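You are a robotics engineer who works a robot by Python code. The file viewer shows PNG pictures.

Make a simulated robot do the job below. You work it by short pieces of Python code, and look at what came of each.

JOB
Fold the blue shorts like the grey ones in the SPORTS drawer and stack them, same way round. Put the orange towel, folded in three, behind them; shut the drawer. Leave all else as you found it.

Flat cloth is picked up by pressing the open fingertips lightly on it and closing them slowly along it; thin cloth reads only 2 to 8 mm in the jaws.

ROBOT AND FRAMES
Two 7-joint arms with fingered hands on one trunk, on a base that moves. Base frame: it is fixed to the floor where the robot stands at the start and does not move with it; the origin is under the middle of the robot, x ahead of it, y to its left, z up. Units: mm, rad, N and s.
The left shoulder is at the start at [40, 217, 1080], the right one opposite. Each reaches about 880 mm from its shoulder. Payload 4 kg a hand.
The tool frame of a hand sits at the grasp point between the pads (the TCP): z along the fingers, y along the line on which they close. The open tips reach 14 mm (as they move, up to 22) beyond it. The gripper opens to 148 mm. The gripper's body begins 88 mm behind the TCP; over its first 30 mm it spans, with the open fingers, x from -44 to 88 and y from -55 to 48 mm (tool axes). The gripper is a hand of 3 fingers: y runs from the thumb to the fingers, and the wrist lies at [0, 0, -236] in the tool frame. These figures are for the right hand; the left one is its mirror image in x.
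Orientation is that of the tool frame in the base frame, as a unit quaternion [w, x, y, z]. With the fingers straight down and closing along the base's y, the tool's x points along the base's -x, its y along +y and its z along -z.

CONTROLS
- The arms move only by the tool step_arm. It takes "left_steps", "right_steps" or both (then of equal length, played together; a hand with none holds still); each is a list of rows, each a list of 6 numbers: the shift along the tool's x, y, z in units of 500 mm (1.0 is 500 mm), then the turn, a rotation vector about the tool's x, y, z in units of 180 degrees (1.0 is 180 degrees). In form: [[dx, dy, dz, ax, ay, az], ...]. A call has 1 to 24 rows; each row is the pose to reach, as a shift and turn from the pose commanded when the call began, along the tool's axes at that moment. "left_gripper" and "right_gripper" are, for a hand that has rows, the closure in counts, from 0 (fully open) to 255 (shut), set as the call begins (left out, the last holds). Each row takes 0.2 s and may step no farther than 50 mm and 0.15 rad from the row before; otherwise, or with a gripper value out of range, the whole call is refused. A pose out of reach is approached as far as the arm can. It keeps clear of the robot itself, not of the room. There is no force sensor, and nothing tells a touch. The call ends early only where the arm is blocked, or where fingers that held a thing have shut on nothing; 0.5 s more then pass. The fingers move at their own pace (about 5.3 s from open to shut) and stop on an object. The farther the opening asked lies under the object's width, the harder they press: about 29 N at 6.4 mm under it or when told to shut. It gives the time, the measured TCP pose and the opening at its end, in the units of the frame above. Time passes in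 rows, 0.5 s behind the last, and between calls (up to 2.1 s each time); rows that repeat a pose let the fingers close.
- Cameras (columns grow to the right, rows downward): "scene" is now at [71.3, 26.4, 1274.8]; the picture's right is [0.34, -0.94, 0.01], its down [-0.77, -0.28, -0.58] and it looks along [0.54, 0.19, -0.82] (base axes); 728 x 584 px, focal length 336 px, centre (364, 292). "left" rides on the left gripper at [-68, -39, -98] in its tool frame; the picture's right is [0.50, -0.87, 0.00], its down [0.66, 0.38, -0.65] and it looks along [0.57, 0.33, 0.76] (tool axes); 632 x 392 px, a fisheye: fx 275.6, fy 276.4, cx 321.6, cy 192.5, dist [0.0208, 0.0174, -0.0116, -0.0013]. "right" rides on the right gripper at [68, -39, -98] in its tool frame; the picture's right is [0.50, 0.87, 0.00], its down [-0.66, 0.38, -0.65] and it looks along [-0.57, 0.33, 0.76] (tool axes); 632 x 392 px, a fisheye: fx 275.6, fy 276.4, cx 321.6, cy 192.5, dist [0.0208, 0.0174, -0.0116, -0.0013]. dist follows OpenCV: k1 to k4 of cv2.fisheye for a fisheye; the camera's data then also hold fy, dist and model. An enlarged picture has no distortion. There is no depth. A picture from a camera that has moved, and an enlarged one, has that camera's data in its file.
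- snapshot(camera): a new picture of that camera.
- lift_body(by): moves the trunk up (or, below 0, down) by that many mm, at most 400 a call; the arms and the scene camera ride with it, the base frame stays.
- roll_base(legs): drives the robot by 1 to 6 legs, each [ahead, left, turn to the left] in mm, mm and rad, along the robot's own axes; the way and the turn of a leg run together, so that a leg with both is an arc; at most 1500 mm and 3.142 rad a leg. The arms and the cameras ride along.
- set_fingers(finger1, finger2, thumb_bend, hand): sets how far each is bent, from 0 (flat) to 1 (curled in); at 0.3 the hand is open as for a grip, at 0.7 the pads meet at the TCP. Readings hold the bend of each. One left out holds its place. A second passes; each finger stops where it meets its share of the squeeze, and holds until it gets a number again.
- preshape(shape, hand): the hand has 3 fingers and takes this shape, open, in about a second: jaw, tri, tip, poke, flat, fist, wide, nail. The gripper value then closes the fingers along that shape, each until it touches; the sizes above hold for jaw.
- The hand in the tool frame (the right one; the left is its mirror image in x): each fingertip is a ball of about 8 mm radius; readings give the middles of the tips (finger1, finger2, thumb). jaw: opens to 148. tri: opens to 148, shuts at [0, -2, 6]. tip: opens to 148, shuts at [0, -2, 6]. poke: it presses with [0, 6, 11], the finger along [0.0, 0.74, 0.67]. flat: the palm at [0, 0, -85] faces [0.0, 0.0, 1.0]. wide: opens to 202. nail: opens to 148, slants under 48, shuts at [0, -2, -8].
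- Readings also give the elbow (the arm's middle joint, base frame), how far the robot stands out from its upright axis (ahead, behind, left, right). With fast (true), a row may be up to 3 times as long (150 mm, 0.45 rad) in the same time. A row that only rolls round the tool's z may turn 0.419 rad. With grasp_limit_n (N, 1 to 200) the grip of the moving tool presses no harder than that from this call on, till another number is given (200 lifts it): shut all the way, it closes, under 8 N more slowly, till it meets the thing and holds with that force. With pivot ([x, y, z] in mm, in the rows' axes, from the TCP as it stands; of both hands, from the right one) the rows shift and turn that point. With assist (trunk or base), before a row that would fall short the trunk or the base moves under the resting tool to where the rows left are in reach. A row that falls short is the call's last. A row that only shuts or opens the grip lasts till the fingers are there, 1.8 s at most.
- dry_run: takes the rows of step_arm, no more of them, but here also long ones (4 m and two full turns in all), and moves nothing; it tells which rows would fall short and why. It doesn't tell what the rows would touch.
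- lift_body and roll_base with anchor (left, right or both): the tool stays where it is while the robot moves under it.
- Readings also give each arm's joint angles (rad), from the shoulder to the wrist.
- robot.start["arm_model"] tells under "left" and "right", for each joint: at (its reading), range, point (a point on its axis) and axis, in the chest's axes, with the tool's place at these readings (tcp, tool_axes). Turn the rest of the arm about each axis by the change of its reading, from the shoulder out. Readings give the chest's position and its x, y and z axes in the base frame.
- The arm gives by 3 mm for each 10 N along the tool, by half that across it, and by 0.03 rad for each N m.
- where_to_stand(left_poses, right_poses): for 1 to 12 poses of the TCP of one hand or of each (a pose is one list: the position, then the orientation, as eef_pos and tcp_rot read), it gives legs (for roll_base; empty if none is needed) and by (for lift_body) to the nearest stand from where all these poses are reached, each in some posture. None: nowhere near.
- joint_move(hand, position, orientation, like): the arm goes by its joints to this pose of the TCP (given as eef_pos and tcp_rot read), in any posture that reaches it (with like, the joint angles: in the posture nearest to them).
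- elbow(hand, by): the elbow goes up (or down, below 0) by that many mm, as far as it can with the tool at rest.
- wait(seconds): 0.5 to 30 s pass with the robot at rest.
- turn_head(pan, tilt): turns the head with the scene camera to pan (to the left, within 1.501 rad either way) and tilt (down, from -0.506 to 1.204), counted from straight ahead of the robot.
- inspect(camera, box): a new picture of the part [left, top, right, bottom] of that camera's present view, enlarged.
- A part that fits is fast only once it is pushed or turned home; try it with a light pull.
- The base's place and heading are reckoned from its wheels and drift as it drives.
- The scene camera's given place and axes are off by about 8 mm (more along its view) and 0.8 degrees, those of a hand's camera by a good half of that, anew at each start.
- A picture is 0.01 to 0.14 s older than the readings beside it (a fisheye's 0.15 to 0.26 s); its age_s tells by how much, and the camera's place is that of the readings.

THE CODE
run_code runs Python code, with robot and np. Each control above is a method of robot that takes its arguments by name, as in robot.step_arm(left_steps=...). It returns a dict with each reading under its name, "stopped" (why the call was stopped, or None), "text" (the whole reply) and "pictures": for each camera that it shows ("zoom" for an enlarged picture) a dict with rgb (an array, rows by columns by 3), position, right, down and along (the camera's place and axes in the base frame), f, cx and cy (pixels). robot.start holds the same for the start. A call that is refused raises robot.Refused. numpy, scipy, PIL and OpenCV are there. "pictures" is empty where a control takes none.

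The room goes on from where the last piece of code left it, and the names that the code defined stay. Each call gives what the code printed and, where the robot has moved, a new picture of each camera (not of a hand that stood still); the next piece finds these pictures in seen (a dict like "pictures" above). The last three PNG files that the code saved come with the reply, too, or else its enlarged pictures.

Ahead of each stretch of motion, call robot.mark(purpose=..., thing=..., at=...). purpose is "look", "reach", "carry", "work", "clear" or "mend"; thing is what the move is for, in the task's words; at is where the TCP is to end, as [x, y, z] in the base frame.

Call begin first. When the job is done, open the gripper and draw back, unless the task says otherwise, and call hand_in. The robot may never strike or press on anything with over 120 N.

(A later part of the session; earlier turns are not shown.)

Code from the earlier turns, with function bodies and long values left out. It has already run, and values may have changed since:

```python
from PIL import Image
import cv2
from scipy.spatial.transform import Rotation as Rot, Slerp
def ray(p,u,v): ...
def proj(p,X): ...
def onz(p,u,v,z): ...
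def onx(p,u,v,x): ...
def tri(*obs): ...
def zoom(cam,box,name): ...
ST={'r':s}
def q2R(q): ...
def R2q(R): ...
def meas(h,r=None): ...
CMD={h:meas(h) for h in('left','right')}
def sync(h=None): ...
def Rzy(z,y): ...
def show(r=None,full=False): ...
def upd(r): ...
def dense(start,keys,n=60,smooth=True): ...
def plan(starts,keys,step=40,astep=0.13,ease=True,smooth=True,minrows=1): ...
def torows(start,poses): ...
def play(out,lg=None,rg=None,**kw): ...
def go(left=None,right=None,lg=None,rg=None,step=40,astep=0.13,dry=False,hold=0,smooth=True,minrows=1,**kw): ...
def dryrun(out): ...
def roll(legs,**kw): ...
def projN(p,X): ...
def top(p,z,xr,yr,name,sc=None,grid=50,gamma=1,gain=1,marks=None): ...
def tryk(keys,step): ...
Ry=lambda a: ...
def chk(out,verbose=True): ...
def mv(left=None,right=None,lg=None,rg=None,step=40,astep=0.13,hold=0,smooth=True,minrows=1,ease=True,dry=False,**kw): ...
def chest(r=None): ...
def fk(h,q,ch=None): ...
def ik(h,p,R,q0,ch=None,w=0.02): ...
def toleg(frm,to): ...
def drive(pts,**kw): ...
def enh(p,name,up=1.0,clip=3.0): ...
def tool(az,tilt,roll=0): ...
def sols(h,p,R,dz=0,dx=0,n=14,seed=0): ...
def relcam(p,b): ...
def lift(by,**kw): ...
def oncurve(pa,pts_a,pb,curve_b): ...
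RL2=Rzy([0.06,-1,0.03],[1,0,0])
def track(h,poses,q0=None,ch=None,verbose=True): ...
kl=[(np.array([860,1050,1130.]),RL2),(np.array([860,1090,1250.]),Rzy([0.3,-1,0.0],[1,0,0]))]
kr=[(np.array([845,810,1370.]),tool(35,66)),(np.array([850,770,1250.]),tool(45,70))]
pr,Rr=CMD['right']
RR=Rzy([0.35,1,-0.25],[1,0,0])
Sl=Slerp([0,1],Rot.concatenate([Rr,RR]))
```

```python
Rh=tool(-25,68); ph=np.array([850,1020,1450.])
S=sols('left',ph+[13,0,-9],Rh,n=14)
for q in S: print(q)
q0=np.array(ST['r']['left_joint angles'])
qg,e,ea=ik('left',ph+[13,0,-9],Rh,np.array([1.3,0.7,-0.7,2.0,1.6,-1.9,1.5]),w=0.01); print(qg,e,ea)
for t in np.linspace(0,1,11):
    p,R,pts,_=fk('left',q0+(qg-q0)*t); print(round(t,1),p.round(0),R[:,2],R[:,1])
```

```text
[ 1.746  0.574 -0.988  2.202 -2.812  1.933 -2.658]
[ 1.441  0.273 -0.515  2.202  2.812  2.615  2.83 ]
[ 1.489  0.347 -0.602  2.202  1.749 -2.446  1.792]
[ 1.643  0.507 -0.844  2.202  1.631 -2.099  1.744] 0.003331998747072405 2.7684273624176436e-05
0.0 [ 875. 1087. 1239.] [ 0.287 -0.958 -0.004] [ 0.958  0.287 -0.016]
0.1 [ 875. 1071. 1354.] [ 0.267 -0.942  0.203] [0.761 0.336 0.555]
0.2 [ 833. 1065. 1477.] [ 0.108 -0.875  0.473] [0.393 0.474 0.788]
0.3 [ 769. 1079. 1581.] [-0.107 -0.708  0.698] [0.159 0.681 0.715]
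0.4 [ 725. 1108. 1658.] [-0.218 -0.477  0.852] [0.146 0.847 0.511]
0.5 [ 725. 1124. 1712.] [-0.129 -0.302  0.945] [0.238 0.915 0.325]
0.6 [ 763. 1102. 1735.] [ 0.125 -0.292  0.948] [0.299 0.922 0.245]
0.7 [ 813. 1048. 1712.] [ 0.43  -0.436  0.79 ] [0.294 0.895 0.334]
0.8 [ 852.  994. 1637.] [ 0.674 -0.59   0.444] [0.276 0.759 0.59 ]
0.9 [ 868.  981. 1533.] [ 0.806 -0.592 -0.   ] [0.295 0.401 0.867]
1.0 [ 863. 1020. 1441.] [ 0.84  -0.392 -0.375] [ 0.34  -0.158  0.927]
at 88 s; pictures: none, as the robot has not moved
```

```python
def preview(h,qs,n=8):
    for a,b in zip(qs[:-1],qs[1:]):
        for t in np.linspace(0,1,n+1)[1:]:
            p,R,pts,_=fk(h,a+(b-a)*t); print(round(t,2),(p-[13,0,-9]).round(0),R[:,2],R[:,1],'elb',pts[3].round(0))
ph1=np.array([900,1080,1290.]); R1=tool(-30,78)
qg1,e,ea=ik('left',ph1+[13,0,-9],R1,np.array([1.3,1.1,-1.1,1.9,1.0,-0.7,1.0]),w=0.01); print(qg1,e,ea)
preview('left',[q0,qg1])
def drytest(h,keys,step=45):
    out=plan(CMD,{h:keys},step=step); return chk(out)
lay=[(np.array([850,1140,1350.]),tool(-15,65)),(np.array([1080,1140,1270.]),tool(0,80)),(np.array([860,1140,1030.]),tool(0,50)),(np.array([680,1140,830.]),tool(0,30))]
drytest('left',[(ph,Rh)]); drytest('left',[(ph,Rh)]+lay)
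drytest('left',[(np.array([930,1080,1290.]),tool(-30,95)),(ph,Rh)]+lay)
```

```text
[ 1.189  0.889 -1.062  2.288  0.734 -1.155  1.354] 0.0046575957416866995 4.6982065234450795e-05
0.12 [ 858. 1070. 1340.] [ 0.272 -0.956  0.108] [0.719 0.276 0.638] elb [ 654. 1211. 1087.]
0.25 [ 816. 1046. 1432.] [ 0.133 -0.947  0.293] [0.266 0.319 0.91 ] elb [ 667. 1248. 1108.]
0.38 [ 761. 1034. 1506.] [-0.045 -0.879  0.476] [-0.05   0.478  0.877] elb [ 675. 1284. 1131.]
0.5 [ 732. 1034. 1556.] [-0.107 -0.764  0.637] [-0.149  0.645  0.749] elb [ 678. 1319. 1155.]
0.62 [ 753. 1034. 1576.] [ 0.043 -0.682  0.73 ] [-0.155  0.718  0.679] elb [ 675. 1354. 1180.]
0.75 [ 815. 1026. 1541.] [ 0.366 -0.67   0.646] [-0.151  0.642  0.752] elb [ 667. 1388. 1204.]
0.88 [ 880. 1031. 1438.] [ 0.697 -0.648  0.306] [-0.066  0.367  0.928] elb [ 653. 1420. 1227.]
1.0 [ 900. 1080. 1290.] [ 0.847 -0.489 -0.208] [ 0.18  -0.104  0.978] elb [ 632. 1450. 1249.]
14 rows: ['left hand would fall short: row 4, 5, 6, 7, 8, 9, 10, 11, 12, 13, 14 (row 4: joint 5, 7 at its end (1 is at the shoulder); short by 8.0 mm and 0.052 rad; another posture of the arm reaches the last pose; with assist the robot looks for a place from which the rows are in reach)']
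47 rows: ['left hand would fall short: row 2, 3, 4, 5, 6, 7, 8, 9, 10, 11, 12, 13, 14, 15, 16, 17, 18, 19, 20, 21, 22, 23, 24 (row 2: joint 5, 7 at its end (1 is at the shoulder); short by 42.0 mm and 0.14 rad; another posture of the arm reaches the last pose; with assist the robot looks for a place from which the rows are in reach)']
54 rows: ['left hand would fall short: row 9, 10, 11, 12, 13, 14, 15, 16, 17, 18, 19, 20, 21, 22, 23, 24 (row 9: joint 5 at its end (1 is at the shoulder); short by 13.0 mm and 0.105 rad; another posture of the arm reaches the last pose; with assist the robot looks for a place from which the rows are in reach)']
at 88 s; pictures: scene, left
```

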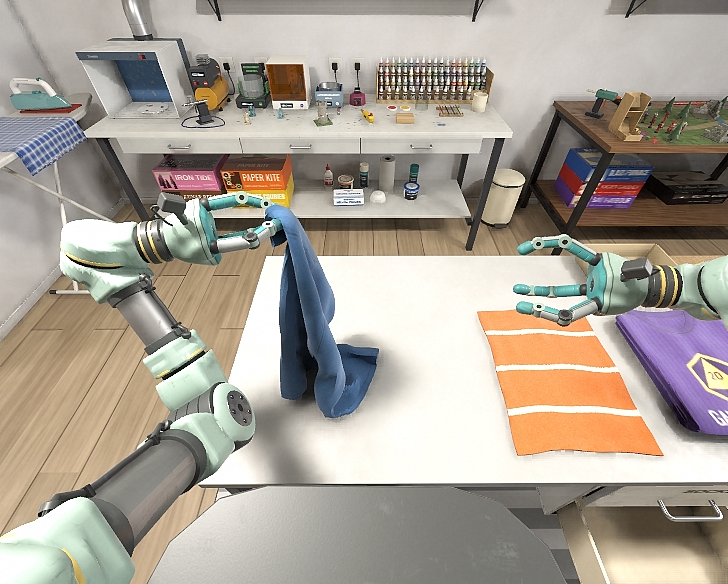

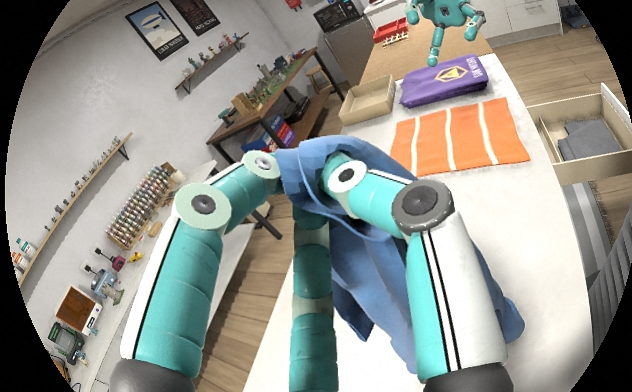

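```python
for qa in ([0.95,1.0,-1.1,1.85,0.7,-0.55,1.5],[1.0,0.95,-1.15,1.95,0.9,-0.7,1.4]):
    qa=np.array(qa); preview('left',[q0,qa],n=6); print()
```

```text
0.17 [ 848. 1063. 1329.] [ 0.18  -0.978  0.102] [0.722 0.202 0.662] elb [ 649. 1230. 1084.]
0.33 [ 813. 1041. 1401.] [ 0.007 -0.958  0.288] [0.361 0.271 0.893] elb [ 654. 1286. 1104.]
0.5 [ 807. 1040. 1449.] [-0.024 -0.87   0.493] [0.235 0.474 0.848] elb [ 650. 1339. 1128.]
0.67 [ 868. 1053. 1440.] [ 0.248 -0.786  0.567] [0.25  0.617 0.746] elb [ 637. 1390. 1154.]
0.83 [ 958. 1092. 1329.] [ 0.668 -0.691  0.277] [0.303 0.592 0.747] elb [ 614. 1437. 1183.]
1.0 [ 972. 1187. 1131.] [ 0.817 -0.457 -0.353] [0.537 0.377 0.755] elb [ 582. 1479. 1213.]

0.17 [ 841. 1057. 1342.] [ 0.159 -0.979  0.129] [0.685 0.204 0.7  ] elb [ 651. 1227. 1086.]
0.33 [ 793. 1033. 1424.] [-0.052 -0.94   0.338] [0.298 0.309 0.903] elb [ 659. 1279. 1107.]
0.5 [ 782. 1031. 1477.] [-0.089 -0.825  0.558] [0.205 0.533 0.821] elb [ 658. 1330. 1131.]
0.67 [ 848. 1033. 1465.] [ 0.215 -0.758  0.616] [0.256 0.652 0.714] elb [ 647. 1378. 1158.]
0.83 [ 938. 1049. 1336.] [ 0.64  -0.726  0.251] [0.353 0.568 0.744] elb [ 628. 1424. 1185.]
1.0 [ 933. 1125. 1120.] [ 0.71  -0.54  -0.452] [0.649 0.25  0.719] elb [ 599. 1466. 1213.]
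at 88 s; pictures: none, as the robot has not moved
```

```python
pa=np.array([910,1060,1390.]); Ra=tool(-38,97)
qa,e,ea=ik('left',pa+[13,0,-9],Ra,np.array([1.2,1.0,-1.05,1.9,0.6,-0.6,1.5]),w=0.01); print(qa,e,ea); preview('left',[q0,qa],n=6)
robot.mark(purpose='work',thing='blue shorts (hang from waistband corner)',at=[850,1020,1450])
try:
    r=upd(robot.joint_move(hand='left',position=[float(v) for v in pa],orientation=R2q(Ra),like=[float(v) for v in qa])); CMD['left']=(pa,Ra); show(full=True)
except robot.Refused as ex: print('refused',ex)
```

```text
[ 1.249  0.885 -1.048  2.19   0.402 -0.752  1.381] 0.001464867730112 1.275355724905982e-05
0.17 [ 851. 1061. 1362.] [ 0.237 -0.964  0.119] [0.614 0.243 0.751] elb [ 661. 1223. 1097.]
0.33 [ 792. 1029. 1464.] [ 0.036 -0.949  0.313] [0.067 0.314 0.947] elb [ 678. 1271. 1129.]
0.5 [ 739. 1017. 1533.] [-0.121 -0.857  0.5  ] [-0.191  0.515  0.836] elb [ 684. 1319. 1164.]
0.67 [ 751. 1015. 1565.] [-0.006 -0.768  0.641] [-0.242  0.623  0.744] elb [ 679. 1364. 1200.]
0.83 [ 830. 1017. 1525.] [ 0.385 -0.734  0.559] [-0.253  0.499  0.829] elb [ 664. 1408. 1233.]
1.0 [ 910. 1060. 1390.] [ 0.782 -0.611  0.122] [-0.096  0.075  0.993] elb [ 638. 1449. 1264.]
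refused it found no way there; nothing moved
at 88 s; pictures: scene
```

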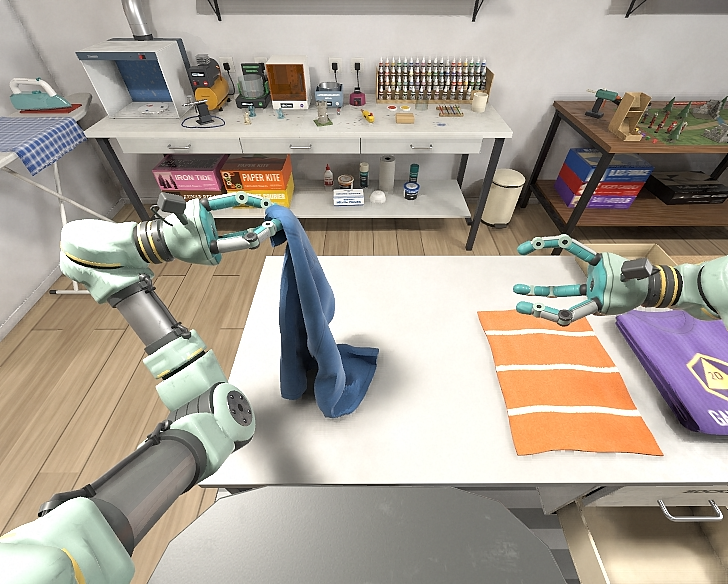

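```python
def dev(h,qa,qb):
    Ps=np.array([fk(h,qa+(qb-qa)*t)[0] for t in np.linspace(0,1,15)]); a,b=Ps[0],Ps[-1]; u=(b-a)/np.linalg.norm(b-a)
    tt=np.clip((Ps-a)@u,0,np.linalg.norm(b-a)); return np.linalg.norm(Ps-(a+tt[:,None]*u),axis=1).max()
rng=np.random.default_rng(1); best=[]
for i in range(1500):
    q=np.array([rng.uniform(.8,1.4),rng.uniform(.6,1.1),rng.uniform(-1.1,-.5),rng.uniform(1.5,2.1),rng.uniform(-.2,1.0),rng.uniform(-.6,-.35),rng.uniform(1.2,2.0)])
    p,R,_,_=fk('left',q)
    if 1370<p[2]<1480 and 830<p[0]<1000 and 980<p[1]<1130: best.append((dev('left',q0,q),q,p,R[:,2],R[:,1]))
best.sort(key=lambda z:z[0])
for b in best[:6]: print(round(b[0]),*b[1:])
```

```text
149 [ 1.041  0.69  -0.675  1.972 -0.03  -0.389  1.45 ] [ 951.341 1086.237 1476.725] [ 0.67  -0.534  0.516] [-0.335  0.403  0.852]
150 [ 0.945  0.6   -0.586  2.026 -0.022 -0.536  1.985] [ 952.277 1089.232 1462.258] [ 0.726 -0.444  0.524] [0.035 0.786 0.617]
152 [ 1.205  0.833 -1.021  2.07  -0.197 -0.355  1.973] [ 911.145 1033.981 1425.657] [ 0.598 -0.711  0.37 ] [-0.038  0.436  0.899]
153 [ 1.08   0.646 -0.721  1.87  -0.162 -0.398  1.829] [ 984.543 1085.45  1472.534] [ 0.705 -0.489  0.514] [-0.164  0.592  0.789]
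156 [ 1.102  0.608 -0.804  2.083  0.143 -0.413  1.554] [ 889.654  985.337 1464.021] [ 0.534 -0.709  0.462] [-0.048  0.52   0.853]
160 [ 1.198  0.905 -0.895  2.069 -0.081 -0.411  1.529] [ 924.145 1098.387 1472.842] [ 0.672 -0.603  0.431] [-0.396  0.2    0.896]
at 88 s; pictures: none, as the robot has not moved
```

```python
qa=best[2][1]; pa=best[2][2]-[13,0,-9]; Ra=Rzy(best[2][3],best[2][4])
robot.mark(purpose='work',thing='blue shorts (hang from waistband corner)',at=[860,1030,1450])
try:
    r=upd(robot.joint_move(hand='left',position=[float(v) for v in pa],orientation=R2q(Ra),like=[float(v) for v in qa])); CMD['left']=(pa,Ra); show(full=True)
    ph=np.array([860,1030,1450.]); Rh=tool(-30,75)
    if drytest('left',[(ph,Rh)]+lay):
        r=mv(left=[(ph,Rh)],step=30); show(full=True)
except robot.Refused as ex: print('refused',ex)
```

```text
refused it found no way there; nothing moved
at 88 s; pictures: scene
```

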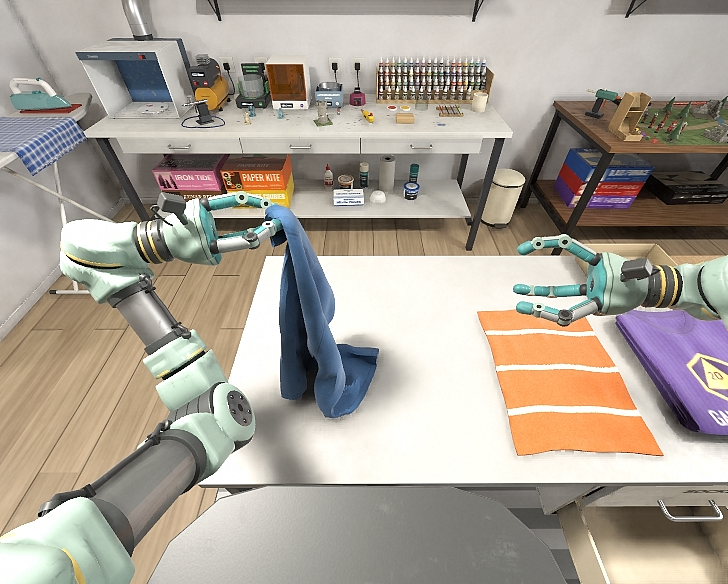

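```python
ph=np.array([860,1030,1450.]); Rh=tool(-30,75)
def fkpose(h,q):
    p,R,_,_=fk(h,q); return (p-[13,0,-9],Rot.from_matrix(R))
def dr(h,keys):
    r=robot.dry_run(**{h+'_steps':torows(CMD[h],keys)}); t=[l for l in r['text'].split('\n') if 'fingertips at' not in l][0]; return t
for k in (0,2,4):
    qa=best[k][1]
    keys=[fkpose('left',q0+(qa-q0)*t) for t in np.linspace(0,1,8)[1:]]
    print(k,dr('left',keys)[:250]); print('   ',dr('left',keys+[(ph,Rh)]+lay)[:250])
for az,ti,p in [(-40,105,(900,1060,1380)),(-45,115,(880,1040,1420)),(-30,110,(930,1080,1400)),(-50,100,(860,1020,1350)),(-20,110,(950,1120,1400)),(-35,125,(880,1060,1470))]:
    keys=[(np.array(p,float),tool(az,ti))]
    print(az,ti,dr('left',keys)[:150]); print('   ',dr('left',keys+[(ph,Rh)]+lay)[:200])
```

```text
0 every row is in reach
    left hand would fall short: row 8, 9, 10, 11, 12 (row 8: joint 5, 7 at its end (1 is at the shoulder); short by 64.0 mm and 0.559 rad; another posture of the arm reaches the last pose; with assist the robot looks for a place from which the rows are i
2 every row is in reach
    left hand would fall short: row 8, 9, 10, 11, 12 (row 8: joint 5, 7 at its end (1 is at the shoulder); short by 23.0 mm and 0.436 rad; another posture of the arm reaches the last pose; with assist the robot looks for a place from which the rows are i
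4 every row is in reach
    left hand would fall short: row 8, 9, 10, 11, 12 (row 8: joint 5, 7 at its end (1 is at the shoulder); short by 30.0 mm and 0.576 rad; another posture of the arm reaches the last pose; with assist the robot looks for a place from which the rows are i
-40 105 every row is in reach
    left hand would fall short: row 2, 3, 4, 5, 6 (row 2: joint 5, 7 at its end (1 is at the shoulder); short by 64.0 mm and 0.454 rad; another posture of the arm reaches the last pose; with assist the ro
-45 115 every row is in reach
    left hand would fall short: row 2, 3, 4, 5, 6 (row 2: joint 5, 7 at its end (1 is at the shoulder); short by 25.0 mm and 0.541 rad; another posture of the arm reaches the last pose; with assist the ro
-30 110 every row is in reach
    left hand would fall short: row 2, 3, 4, 5, 6 (row 2: joint 5 at its end (1 is at the shoulder); short by 97.0 mm and 0.646 rad; another posture of the arm reaches the last pose; with assist the robot
-50 100 every row is in reach
    left hand would fall short: row 2, 3, 4, 5, 6 (row 2: joint 5, 7 at its end (1 is at the shoulder); short by 60.0 mm and 0.367 rad; another posture of the arm reaches the last pose; with assist the ro
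-20 110 left hand would fall short: row 1 (row 1: joint 5, 7 at its end (1 is at the shoulder); short by 50.0 mm and 0.559 rad; another posture of the arm rea
    left hand would fall short: row 1, 2, 3, 4, 5, 6 (row 1: joint 5, 7 at its end (1 is at the shoulder); short by 50.0 mm and 0.559 rad; another posture of the arm reaches the last pose; with assist the
-35 125 every row is in reach
    left hand would fall short: row 2, 3, 4, 5, 6 (row 2: joint 5 at its end (1 is at the shoulder); short by 35.0 mm and 0.82 rad; another posture of the arm reaches the last pose; with assist the robot
at 88 s; pictures: scene
```

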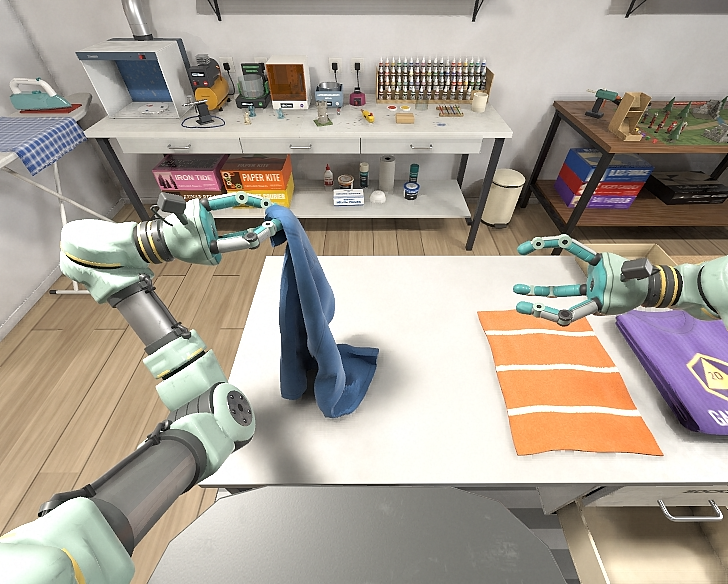

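```python
robot.mark(purpose='work',thing='blue shorts (hang from waistband corner)',at=[860,1030,1450])
r=mv(left=[(np.array([890,1040,1440.]),tool(-45,115))],step=30); show(full=True)
q0=np.array(ST['r']['left_joint angles'])
qg,e,ea=ik('left',ph+[13,0,-9],Rh,np.array([1.4,0.7,-0.8,2.1,1.5,-1.6,1.5]),w=0.01); print(qg,e,ea,dev('left',q0,qg)); preview('left',[q0,qg],n=6)
```

```text
t 91.9 stopped None base [309.0, 989.1, -0.048] trunk [-501.0, 5.0]
  left [ 888.3 1038.7 1439.6] z [ 0.642 -0.641  0.421] y [-0.296  0.299  0.907] gap 0.0 err [-1.7 -1.3 -0.4] elbow [625.0, 1135.0, 1085.0]
    tips [[-6.9, 6.0, 7.5], [6.2, 6.0, 7.3], [0.3, -7.9, 7.0]] bend [0.7, 0.69, 0.7] q [0.749, -0.152, 0.178, 2.129, -2.606, 1.316, 2.372]
  right [ 790.5  701.9 1171.1] z [ 0.322  0.919 -0.229] y [ 0.947 -0.313  0.076] gap 84.8 err [0.5 1.9 1.1] elbow [436.0, 431.0, 1218.0]
    tips [[44.2, 25.8, 5.2], [-42.8, 25.3, 6.2], [-0.4, -50.3, 6.2]] bend [0.47, 0.47, 0.47] q [0.656, 1.173, -0.682, 1.686, 2.819, -1.127, 0.45]
[ 1.571  0.623 -0.848  2.244  1.403 -1.767  1.514] 0.0012430981068944054 1.1814806745411939e-05 301.70838133735697
0.17 [ 770. 1026. 1579.] [ 0.159 -0.626  0.764] [-0.631  0.531  0.566] elb [ 680. 1172. 1118.]
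0.33 [ 685. 1061. 1656.] [-0.129 -0.409  0.903] [-0.542  0.792  0.281] elb [ 707. 1213. 1161.]
0.5 [ 698. 1078. 1700.] [ 0.002 -0.281  0.96 ] [-0.343  0.901  0.264] elb [ 723. 1254. 1209.]
0.67 [ 773. 1039. 1688.] [ 0.384 -0.413  0.826] [-0.202  0.835  0.512] elb [ 728. 1295. 1257.]
0.83 [ 842.  998. 1590.] [ 0.727 -0.584  0.362] [-0.037  0.493  0.869] elb [ 721. 1335. 1304.]
1.0 [ 860. 1030. 1450.] [ 0.837 -0.483 -0.259] [ 0.224 -0.129  0.966] elb [ 703. 1374. 1346.]
at 92 s; pictures: scene, left
```

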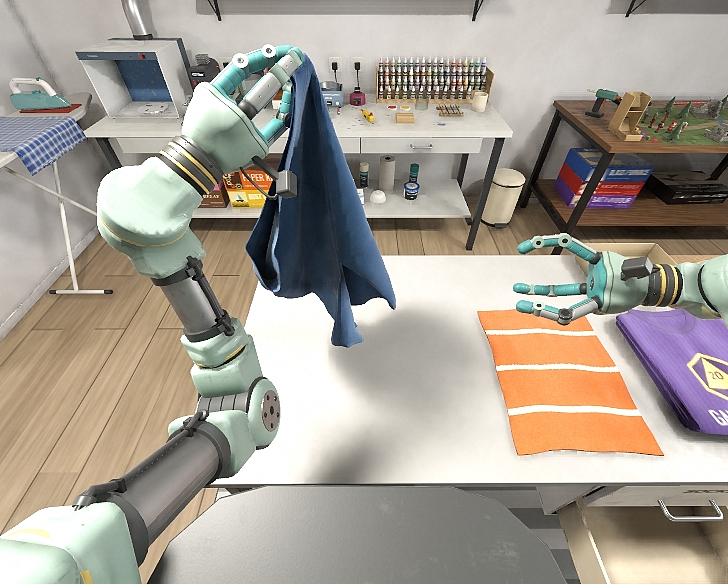

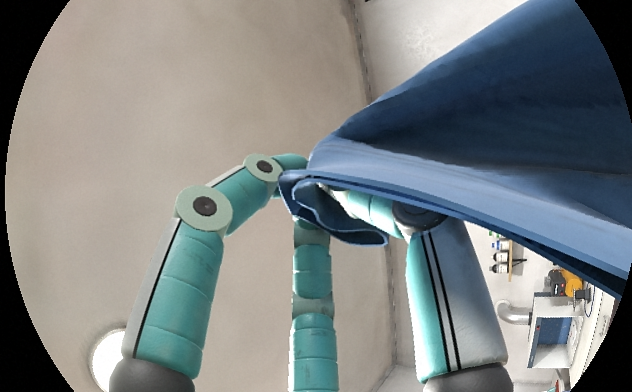

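```python
pc,Rc=CMD['left']; cands=[]
for az,ti in [(-45,115),(-45,108),(-40,105),(-35,100),(-45,100),(-35,110)]:
  for pos in [pc,pc+[20,20,20]]:
    for q2 in (0.6,0.8,0.95):
      for q5 in (-0.8,0.0,0.8):
        R_=tool(az,ti)
        q,e,ea=ik('left',pos+[13,0,-9],R_,np.array([1.2,q2,-0.9,2.1,q5,-0.4,1.6-q5]),w=np.array([0,0.3,0,0,0.003,0.003,0.003]))
        if e<1 and q[5]<-0.15: cands.append((dev('left',q0,q),q,pos,az,ti))
cands.sort(key=lambda z:z[0])
for c in cands[:14]: print(round(c[0]),*c[1:])
zh2=zoom('scene',[230,150,420,360],'z1.png')
Image.fromarray((255*(zh2['rgb']/255.)**0.6).astype(np.uint8)).save('z1.png')
R11=robot.snapshot(camera='right')['pictures']['right']; Image.fromarray((255*(R11['rgb']/255.)**0.7).astype(np.uint8)).resize((1264,784),Image.LANCZOS).save('z2.png')
```

```text
190 [ 1.13   0.801 -0.854  2.06  -0.018 -0.397  1.498] [ 910. 1060. 1460.] -45 115
190 [ 1.128  0.8   -0.852  2.06  -0.014 -0.397  1.493] [ 910. 1060. 1460.] -45 115
190 [ 1.127  0.799 -0.85   2.06  -0.01  -0.396  1.488] [ 910. 1060. 1460.] -45 115
193 [ 0.887  0.601 -0.553  2.142  0.468 -0.515  0.863] [ 890. 1040. 1440.] -45 115
193 [ 0.887  0.6   -0.552  2.142  0.469 -0.515  0.862] [ 890. 1040. 1440.] -45 115
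193 [ 0.886  0.6   -0.551  2.142  0.47  -0.515  0.86 ] [ 890. 1040. 1440.] -45 115
194 [ 1.125  0.799 -0.94   2.142 -0.174 -0.508  1.675] [ 890. 1040. 1440.] -45 115
194 [ 1.127  0.8   -0.942  2.142 -0.177 -0.508  1.678] [ 890. 1040. 1440.] -45 115
194 [ 1.128  0.801 -0.944  2.142 -0.179 -0.509  1.682] [ 890. 1040. 1440.] -45 115
196 [ 0.923  0.601 -0.489  2.06   0.697 -0.489  0.658] [ 910. 1060. 1460.] -45 115
196 [ 0.923  0.6   -0.488  2.06   0.698 -0.49   0.657] [ 910. 1060. 1460.] -45 115
196 [ 0.922  0.6   -0.487  2.06   0.699 -0.49   0.656] [ 910. 1060. 1460.] -45 115
212 [ 0.967  0.601 -0.445  2.079  0.931 -0.703  0.597] [ 910. 1060. 1460.] -45 108
212 [ 0.967  0.6   -0.445  2.079  0.932 -0.703  0.596] [ 910. 1060. 1460.] -45 108
at 95 s; pictures: z1.png, z2.png
```

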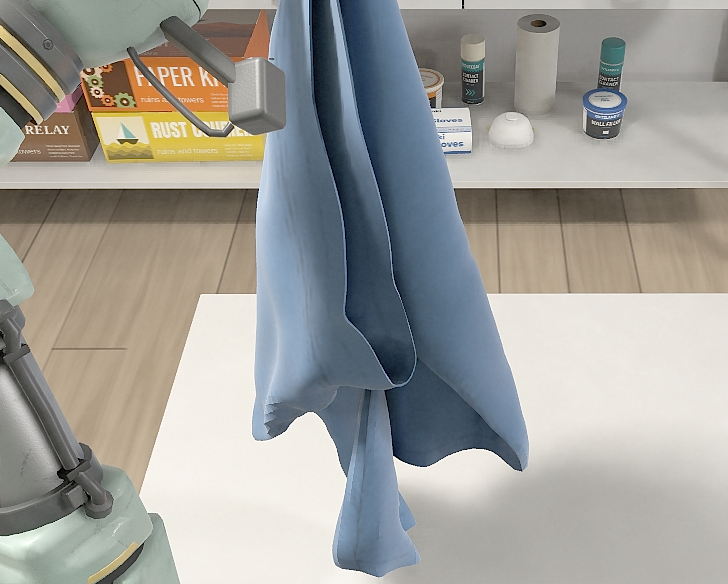

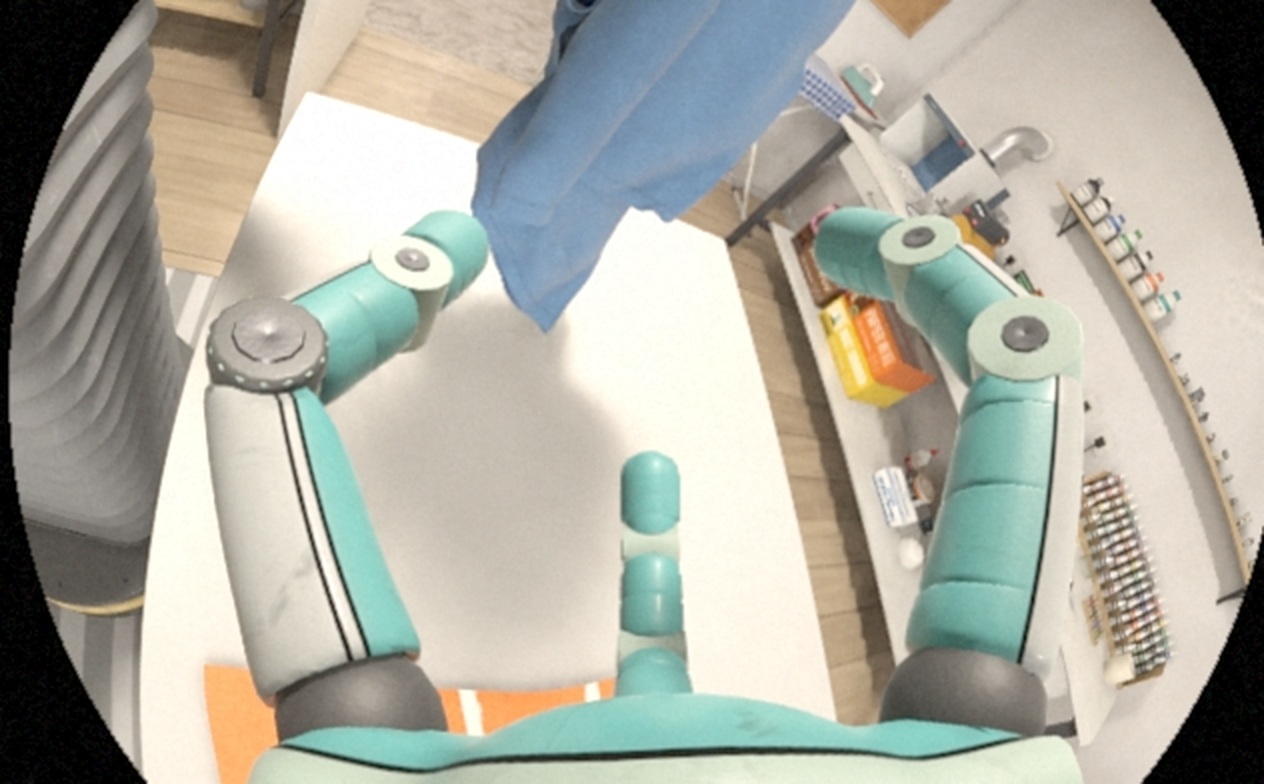

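```python
from scipy.optimize import minimize
def cost(q):
    p,R,_,_=fk('left',q)
    return dev('left',q0,q)+0.25*np.linalg.norm(p-np.array([900,1040,1440]))+3000*max(0,q[5]+0.35)**2+100*max(0,-1.0-q[4])**2+300*max(0,R[2,2]-0.35)
res=minimize(cost,np.array([1.13,0.8,-0.9,2.1,-0.6,-0.4,2.0]),method='Nelder-Mead',options=dict(maxfev=900))
qa=res.x; print(qa,dev('left',q0,qa)); preview('left',[q0,qa],n=6)
```

```text
[ 0.031  2.297 -0.154  2.409 -0.726 -0.598  0.891] 21.171157866628295
0.17 [ 878. 1122. 1419.] [ 0.66  -0.624  0.419] [-0.598 -0.098  0.795] elb [ 614. 1280. 1060.]
0.33 [ 842. 1173. 1413.] [ 0.643 -0.666  0.38 ] [-0.74  -0.411  0.532] elb [ 555. 1414. 1094.]
0.5 [ 809. 1199. 1414.] [ 0.638 -0.712  0.293] [-0.77  -0.591  0.24 ] elb [ 490. 1511. 1181.]
0.67 [ 791. 1209. 1418.] [ 0.67  -0.722  0.175] [-0.729 -0.684 -0.027] elb [ 439. 1556. 1307.]
0.83 [ 793. 1212. 1418.] [ 0.744 -0.667  0.039] [-0.63  -0.719 -0.294] elb [ 416. 1542. 1447.]
1.0 [ 810. 1215. 1413.] [ 0.839 -0.536 -0.094] [-0.478 -0.644 -0.597] elb [ 424. 1469. 1572.]
at 95 s; pictures: none, as the robot has not moved
```

```python
lo=np.array([0.6,0.5,-1.3,1.7,-1.0,-0.7,0.8]);hi=np.array([1.5,1.1,-0.4,2.25,0.8,-0.3,2.5])
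def cost(q):
    p,R,_,_=fk('left',q)
    return dev('left',q0,q)+0.3*np.linalg.norm(p-np.array([900,1050,1430]))+200*max(0,0.85-R[2,1])
res=minimize(cost,np.array([1.1,0.85,-0.9,2.1,-0.6,-0.4,2.0]),method='Powell',bounds=list(zip(lo,hi)),options=dict(maxfev=900))
qa=res.x; print(qa,dev('left',q0,qa)); preview('left',[q0,qa],n=6)
```

```text
[ 0.726  0.849 -0.699  1.864 -1.    -0.3    2.5  ] 34.17701791988923
0.17 [ 880. 1025. 1453.] [ 0.537 -0.695  0.478] [-0.391  0.297  0.871] elb [ 648. 1189. 1078.]
0.33 [ 871. 1019. 1453.] [ 0.452 -0.727  0.517] [-0.42   0.339  0.842] elb [ 646. 1245. 1081.]
0.5 [ 876. 1027. 1439.] [ 0.429 -0.725  0.538] [-0.382  0.394  0.836] elb [ 638. 1300. 1091.]
0.67 [ 897. 1052. 1412.] [ 0.488 -0.689  0.537] [-0.306  0.441  0.844] elb [ 624. 1353. 1106.]
0.83 [ 932. 1098. 1372.] [ 0.622 -0.606  0.495] [-0.224  0.469  0.855] elb [ 604. 1403. 1126.]
1.0 [ 970. 1172. 1316.] [ 0.795 -0.458  0.398] [-0.162  0.472  0.867] elb [ 580. 1447. 1153.]
at 95 s; pictures: none, as the robot has not moved
```

```python
qa=np.array([0.95,0.85,-0.78,1.97,-0.6,-0.38,2.05]); print(dev('left',q0,qa)); preview('left',[q0,qa],n=4)
pa,Ra=fkpose('left',qa)
robot.mark(purpose='work',thing='blue shorts (hang from waistband corner)',at=[880,1060,1430])
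try:
    r=upd(robot.joint_move(hand='left',position=[float(v) for v in pa],orientation=R2q(Ra),like=[float(v) for v in qa])); CMD['left']=(pa,Ra); show(full=True)
    ph=np.array([900,1060,1430.]); Rh=tool(-30,80)
    via=(np.array([930,1110,1400.]),tool(-25,97))
    print(dr('left',[via,(ph,Rh)]+lay))
except robot.Refused as ex: print('refused',ex)
```

```text
107.47933199763992
0.25 [ 840. 1009. 1492.] [ 0.374 -0.741  0.558] [-0.536  0.319  0.782] elb [ 661. 1216. 1094.]
0.5 [ 819. 1009. 1505.] [ 0.241 -0.744  0.623] [-0.553  0.423  0.718] elb [ 663. 1298. 1119.]
0.75 [ 862. 1046. 1486.] [ 0.379 -0.675  0.633] [-0.455  0.46   0.762] elb [ 648. 1376. 1154.]
1.0 [ 947. 1134. 1418.] [ 0.722 -0.496  0.482] [-0.321  0.377  0.869] elb [ 615. 1444. 1196.]
refused it found no way there; nothing moved
at 95 s; pictures: scene
```

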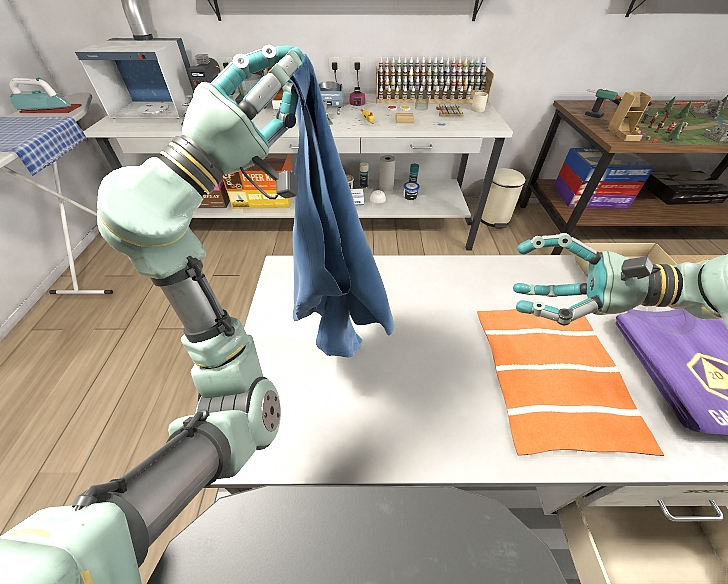

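```python
import itertools,time
t0=time.time()
two=(np.array([900,1120,1380.]),tool(-40,112))
tail=[(np.array([1090,1120,1270.]),tool(5,85)),(np.array([870,1120,1040.]),tool(0,55)),(np.array([660,1120,825.]),tool(0,35))]
good=[]
for ti,x,z in itertools.product((112,120,128,136),(1050,1120),(1300,1380)):
    keys=[two,(np.array([x-60,1120,z]),tool(-42,ti)),(np.array([x,1120,z]),tool(0,ti)),(np.array([x,1120,z-20]),tool(25,ti-10))]+tail
    t=dr('left',keys); print(ti,x,z,t[:120])
print(time.time()-t0)
```

```text
112 1050 1300 left hand would fall short: row 3, 4, 5, 6, 7 (row 3: the arm would meet the robot's body; short by 7.0 mm and 0.087 rad
112 1050 1380 left hand would fall short: row 3, 4, 5, 6, 7 (row 3: the arm would meet the robot's body; short by 17.0 mm and 0.209 ra
112 1120 1300 left hand would fall short: row 4, 5, 6, 7 (row 4: the arm would meet the robot's body; short by 20.0 mm and 0.471 rad; 
112 1120 1380 left hand would fall short: row 3, 4, 5, 6, 7 (row 3: the arm would meet the robot's body; short by 8.0 mm and 0.087 rad
120 1050 1300 every row is in reach
120 1050 1380 left hand would fall short: row 3, 4, 5, 6, 7 (row 3: the arm would meet the robot's body; short by 4.0 mm and 0.035 rad
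120 1120 1300 left hand would fall short: row 4, 5 (row 4: the arm would meet the robot's body; short by 20.0 mm and 0.471 rad; anothe
120 1120 1380 left hand would fall short: row 4, 5, 6, 7 (row 4: the arm would meet the robot's body; short by 17.0 mm and 0.401 rad; 
128 1050 1300 left hand would fall short: row 3, 4 (row 3: the arm would meet the robot's body; short by 7.0 mm and 0.087 rad; another
128 1050 1380 every row is in reach
128 1120 1300 left hand would fall short: row 4 (row 4: the arm would meet the robot's body; short by 17.0 mm and 0.401 rad; another p
128 1120 1380 left hand would fall short: row 4, 5 (row 4: the arm would meet the robot's body; short by 20.0 mm and 0.454 rad; anothe
136 1050 1300 left hand would fall short: row 3 (row 3: the arm would meet the robot's body; short by 12.0 mm and 0.14 rad; another po
136 1050 1380 left hand would fall short: row 3 (row 3: the arm would meet the robot's body; short by 3.0 mm and 0.035 rad; another po
136 1120 1300 left hand would fall short: row 4 (row 4: the arm would meet the robot's body; short by 7.0 mm and 0.175 rad; another po
136 1120 1380 left hand would fall short: row 4 (row 4: the arm would meet the robot's body; short by 15.0 mm and 0.367 rad; another p
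28.804216861724854
at 98 s; pictures: scene
```

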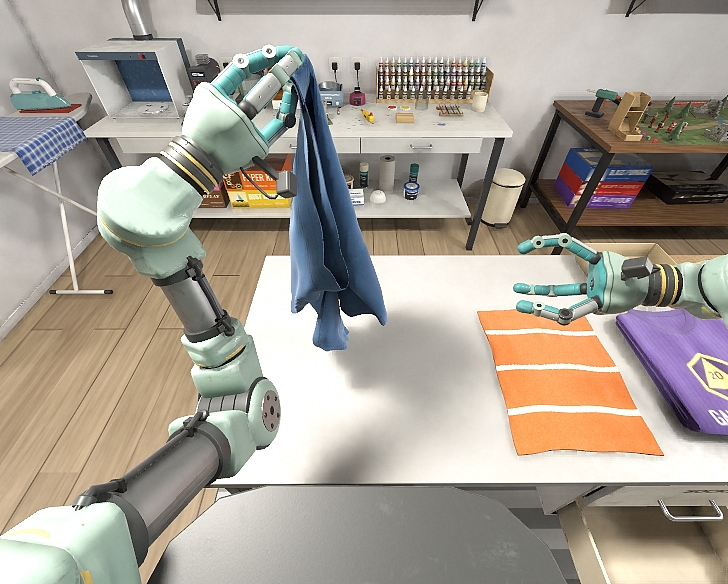

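```python
r=upd(robot.wait(seconds=3))
def gsave(p,name,g=0.6,up=1):
    im=(255*(p['rgb']/255.)**g).astype(np.uint8)
    if up!=1: im=cv2.resize(im,None,fx=up,fy=up,interpolation=cv2.INTER_CUBIC)
    Image.fromarray(im).save(name)
zs=zoom('scene',[270,215,410,365],'z1.png'); gsave(zs,'z1.png')
zr=zoom('right',[200,0,400,180],'z2.png'); gsave(zr,'z2.png')
zs_b=zoom('scene',[270,215,410,365],'z3.png'); gsave(zs_b,'z3.png')
```

```text
at 104 s; pictures: scene, z1.png, z2.png, z3.png
```

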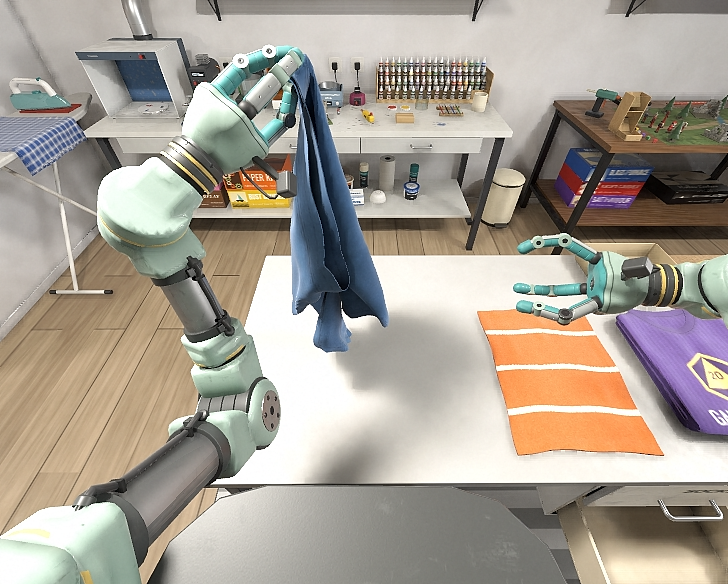

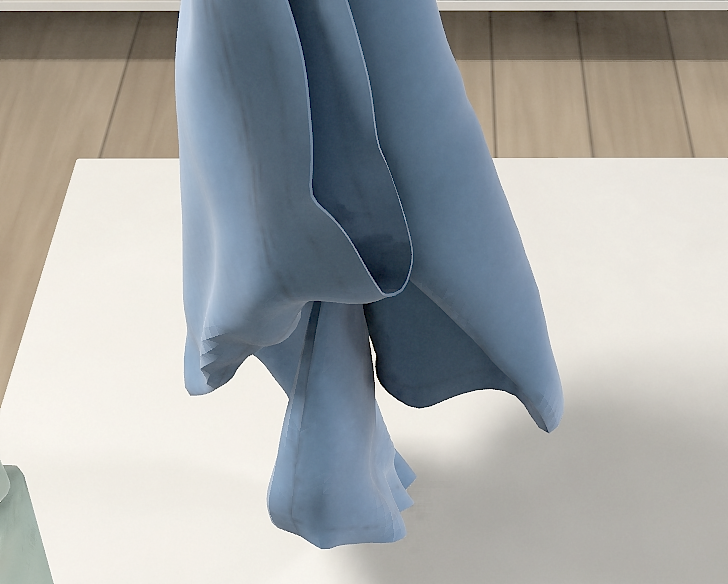

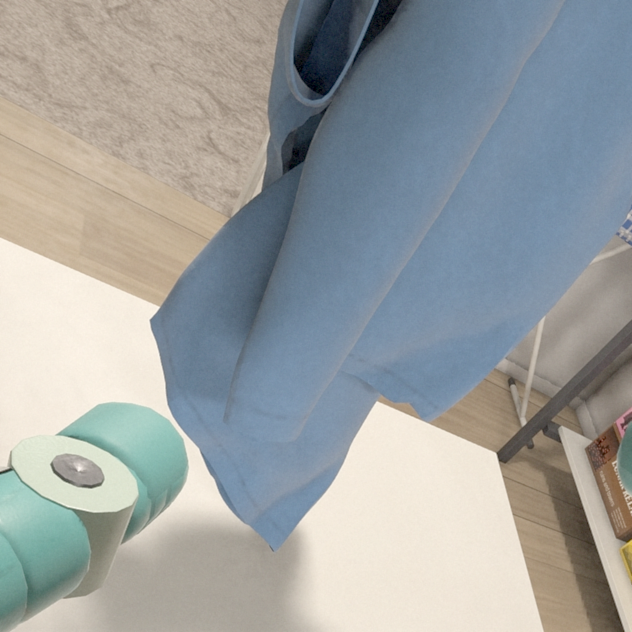

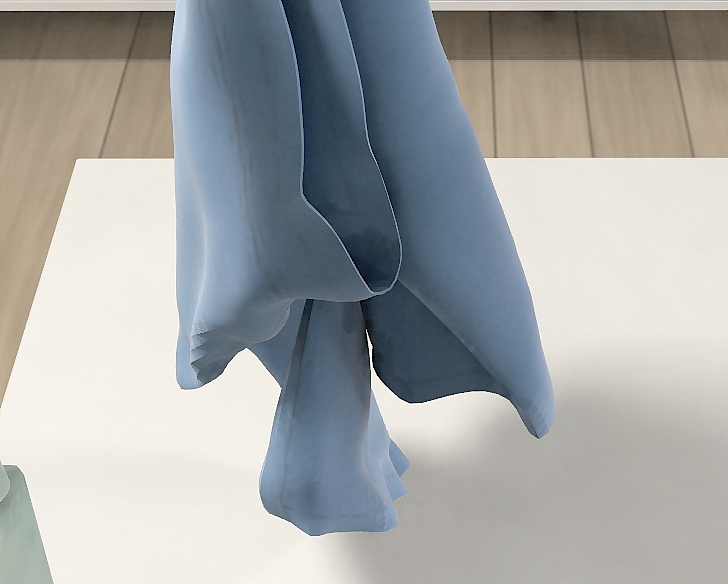

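```python
print('W2',tri((zs,386,295),(zr,313,106)),tri((zs_b,378,293),(zr,313,106)))
print('left layer'); oncurve(zr,[(296,92),(285,60),(290,25),(298,0)],zs,[(383,294),(350,240),(314,197),(310,120),(300,30),(290,0)])
print('right layer'); oncurve(zr,[(330,98),(350,65),(365,35),(378,3)],zs,[(398,293),(412,255),(400,205),(378,150),(368,70),(350,0)])
print('leg corner',tri((zs,549,432),(zr,225,423)))
print('leg near edge'); oncurve(zr,[(325,115),(300,185),(270,280)],zs,[(380,150),(410,260),(440,300),(520,400),(549,432)])
top(zs,1110,(700,950),(900,1150),'z1.png',gamma=0.6)
```

```text
W2 (array([ 824.482,  987.118, 1130.143]), [3.3, 3.3]) (array([ 825.943,  990.61 , 1129.29 ]), [2.8, 2.8])
left layer
(296, 92) [ 818.  988. 1133.] [0.2, 0.2]
(285, 60) [ 809.  988. 1141.] [0.3, 0.3]
(290, 25) [ 806.  990. 1152.] [0.1, 0.1]
(298, 0) [ 806.  993. 1160.] [0.2, 0.2]
right layer
(330, 98) [ 828.  976. 1143.] [0.0, 0.0]
(350, 65) [ 830.  977. 1156.] [0.1, 0.1]
(365, 35) [ 830.  978. 1167.] [0.1, 0.1]
(378, 3) [ 830.  981. 1178.] [0.1, 0.1]
leg corner (array([ 830.603,  908.919, 1014.915]), [0.1, 0.1])
leg near edge
(325, 115) [ 829.  973. 1137.] [0.2, 0.2]
(300, 185) [ 828.  961. 1112.] [0.1, 0.1]
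(270, 280) [ 829.  942. 1076.] [0.0, 0.0]
at 104 s; pictures: z1.png
```

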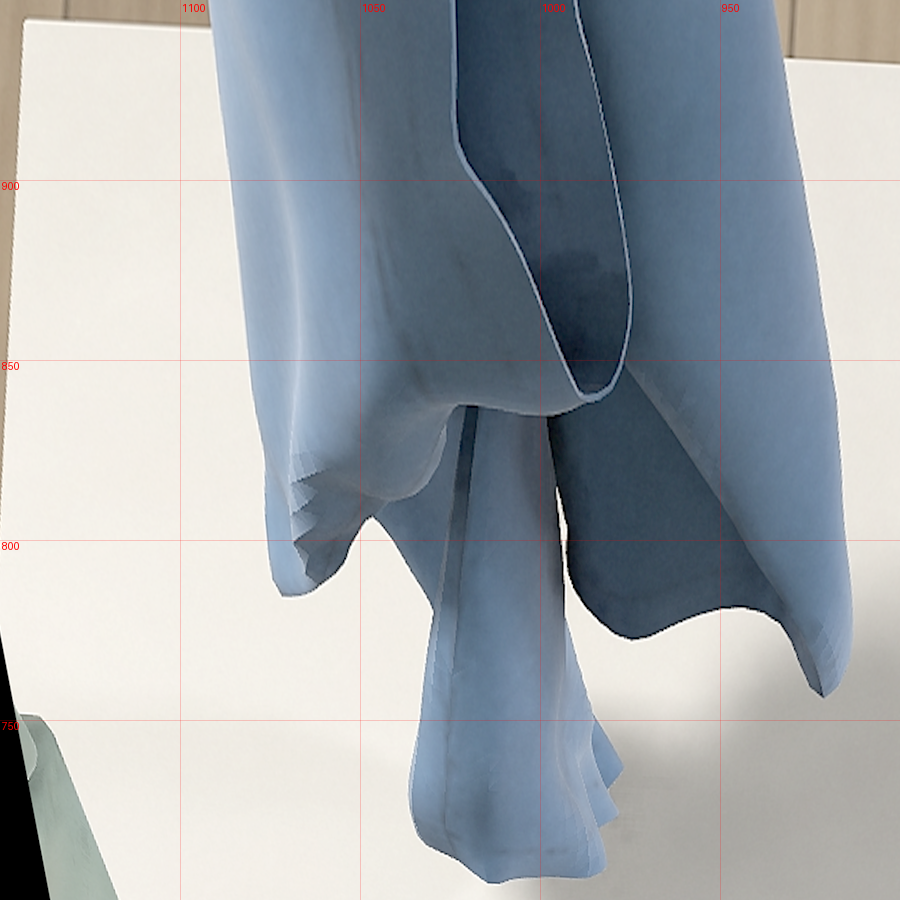

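```python
RR2=Rzy([0.45,0.89,-0.08],[0.89,-0.45,0])
robot.mark(purpose='reach',thing='blue shorts (second waistband corner)',at=[825,1005,1160])
r=mv(right=[(np.array([785,915,1150.]),RR2)],rg=150,step=35); show(full=True)
zr=zoom('right',[170,0,450,220],'z1.png'); gsave(zr,'z1.png',0.6,1.6)
zs=zoom('scene',[290,225,410,340],'z2.png'); gsave(zs,'z2.png')
```

```text
t 106.3 stopped None base [309.0, 989.1, -0.048] trunk [-501.0, 5.0]
  left [ 888.3 1038.3 1439.3] z [ 0.643 -0.641  0.42 ] y [-0.296  0.298  0.908] gap 0.0 err [-1.7 -1.7 -0.7] elbow [624.0, 1134.0, 1085.0]
    tips [[-6.9, 6.0, 7.5], [6.2, 6.0, 7.3], [0.3, -7.9, 7.0]] bend [0.7, 0.69, 0.7] q [0.745, -0.155, 0.176, 2.131, -2.606, 1.314, 2.37]
  right [ 784.2  916.7 1151.3] z [ 0.445  0.892 -0.076] y [ 0.895 -0.446 -0.001] gap 60.5 err [-0.8  1.7  1.3] elbow [497.0, 492.0, 1147.0]
    tips [[32.5, 19.0, 5.4], [-33.3, 18.9, 5.7], [0.2, -37.6, 3.8]] bend [0.54, 0.54, 0.53] q [0.691, 0.88, -0.99, 2.1, 1.705, -0.274, 1.047]
at 106 s; pictures: scene, right, z1.png, z2.png
```

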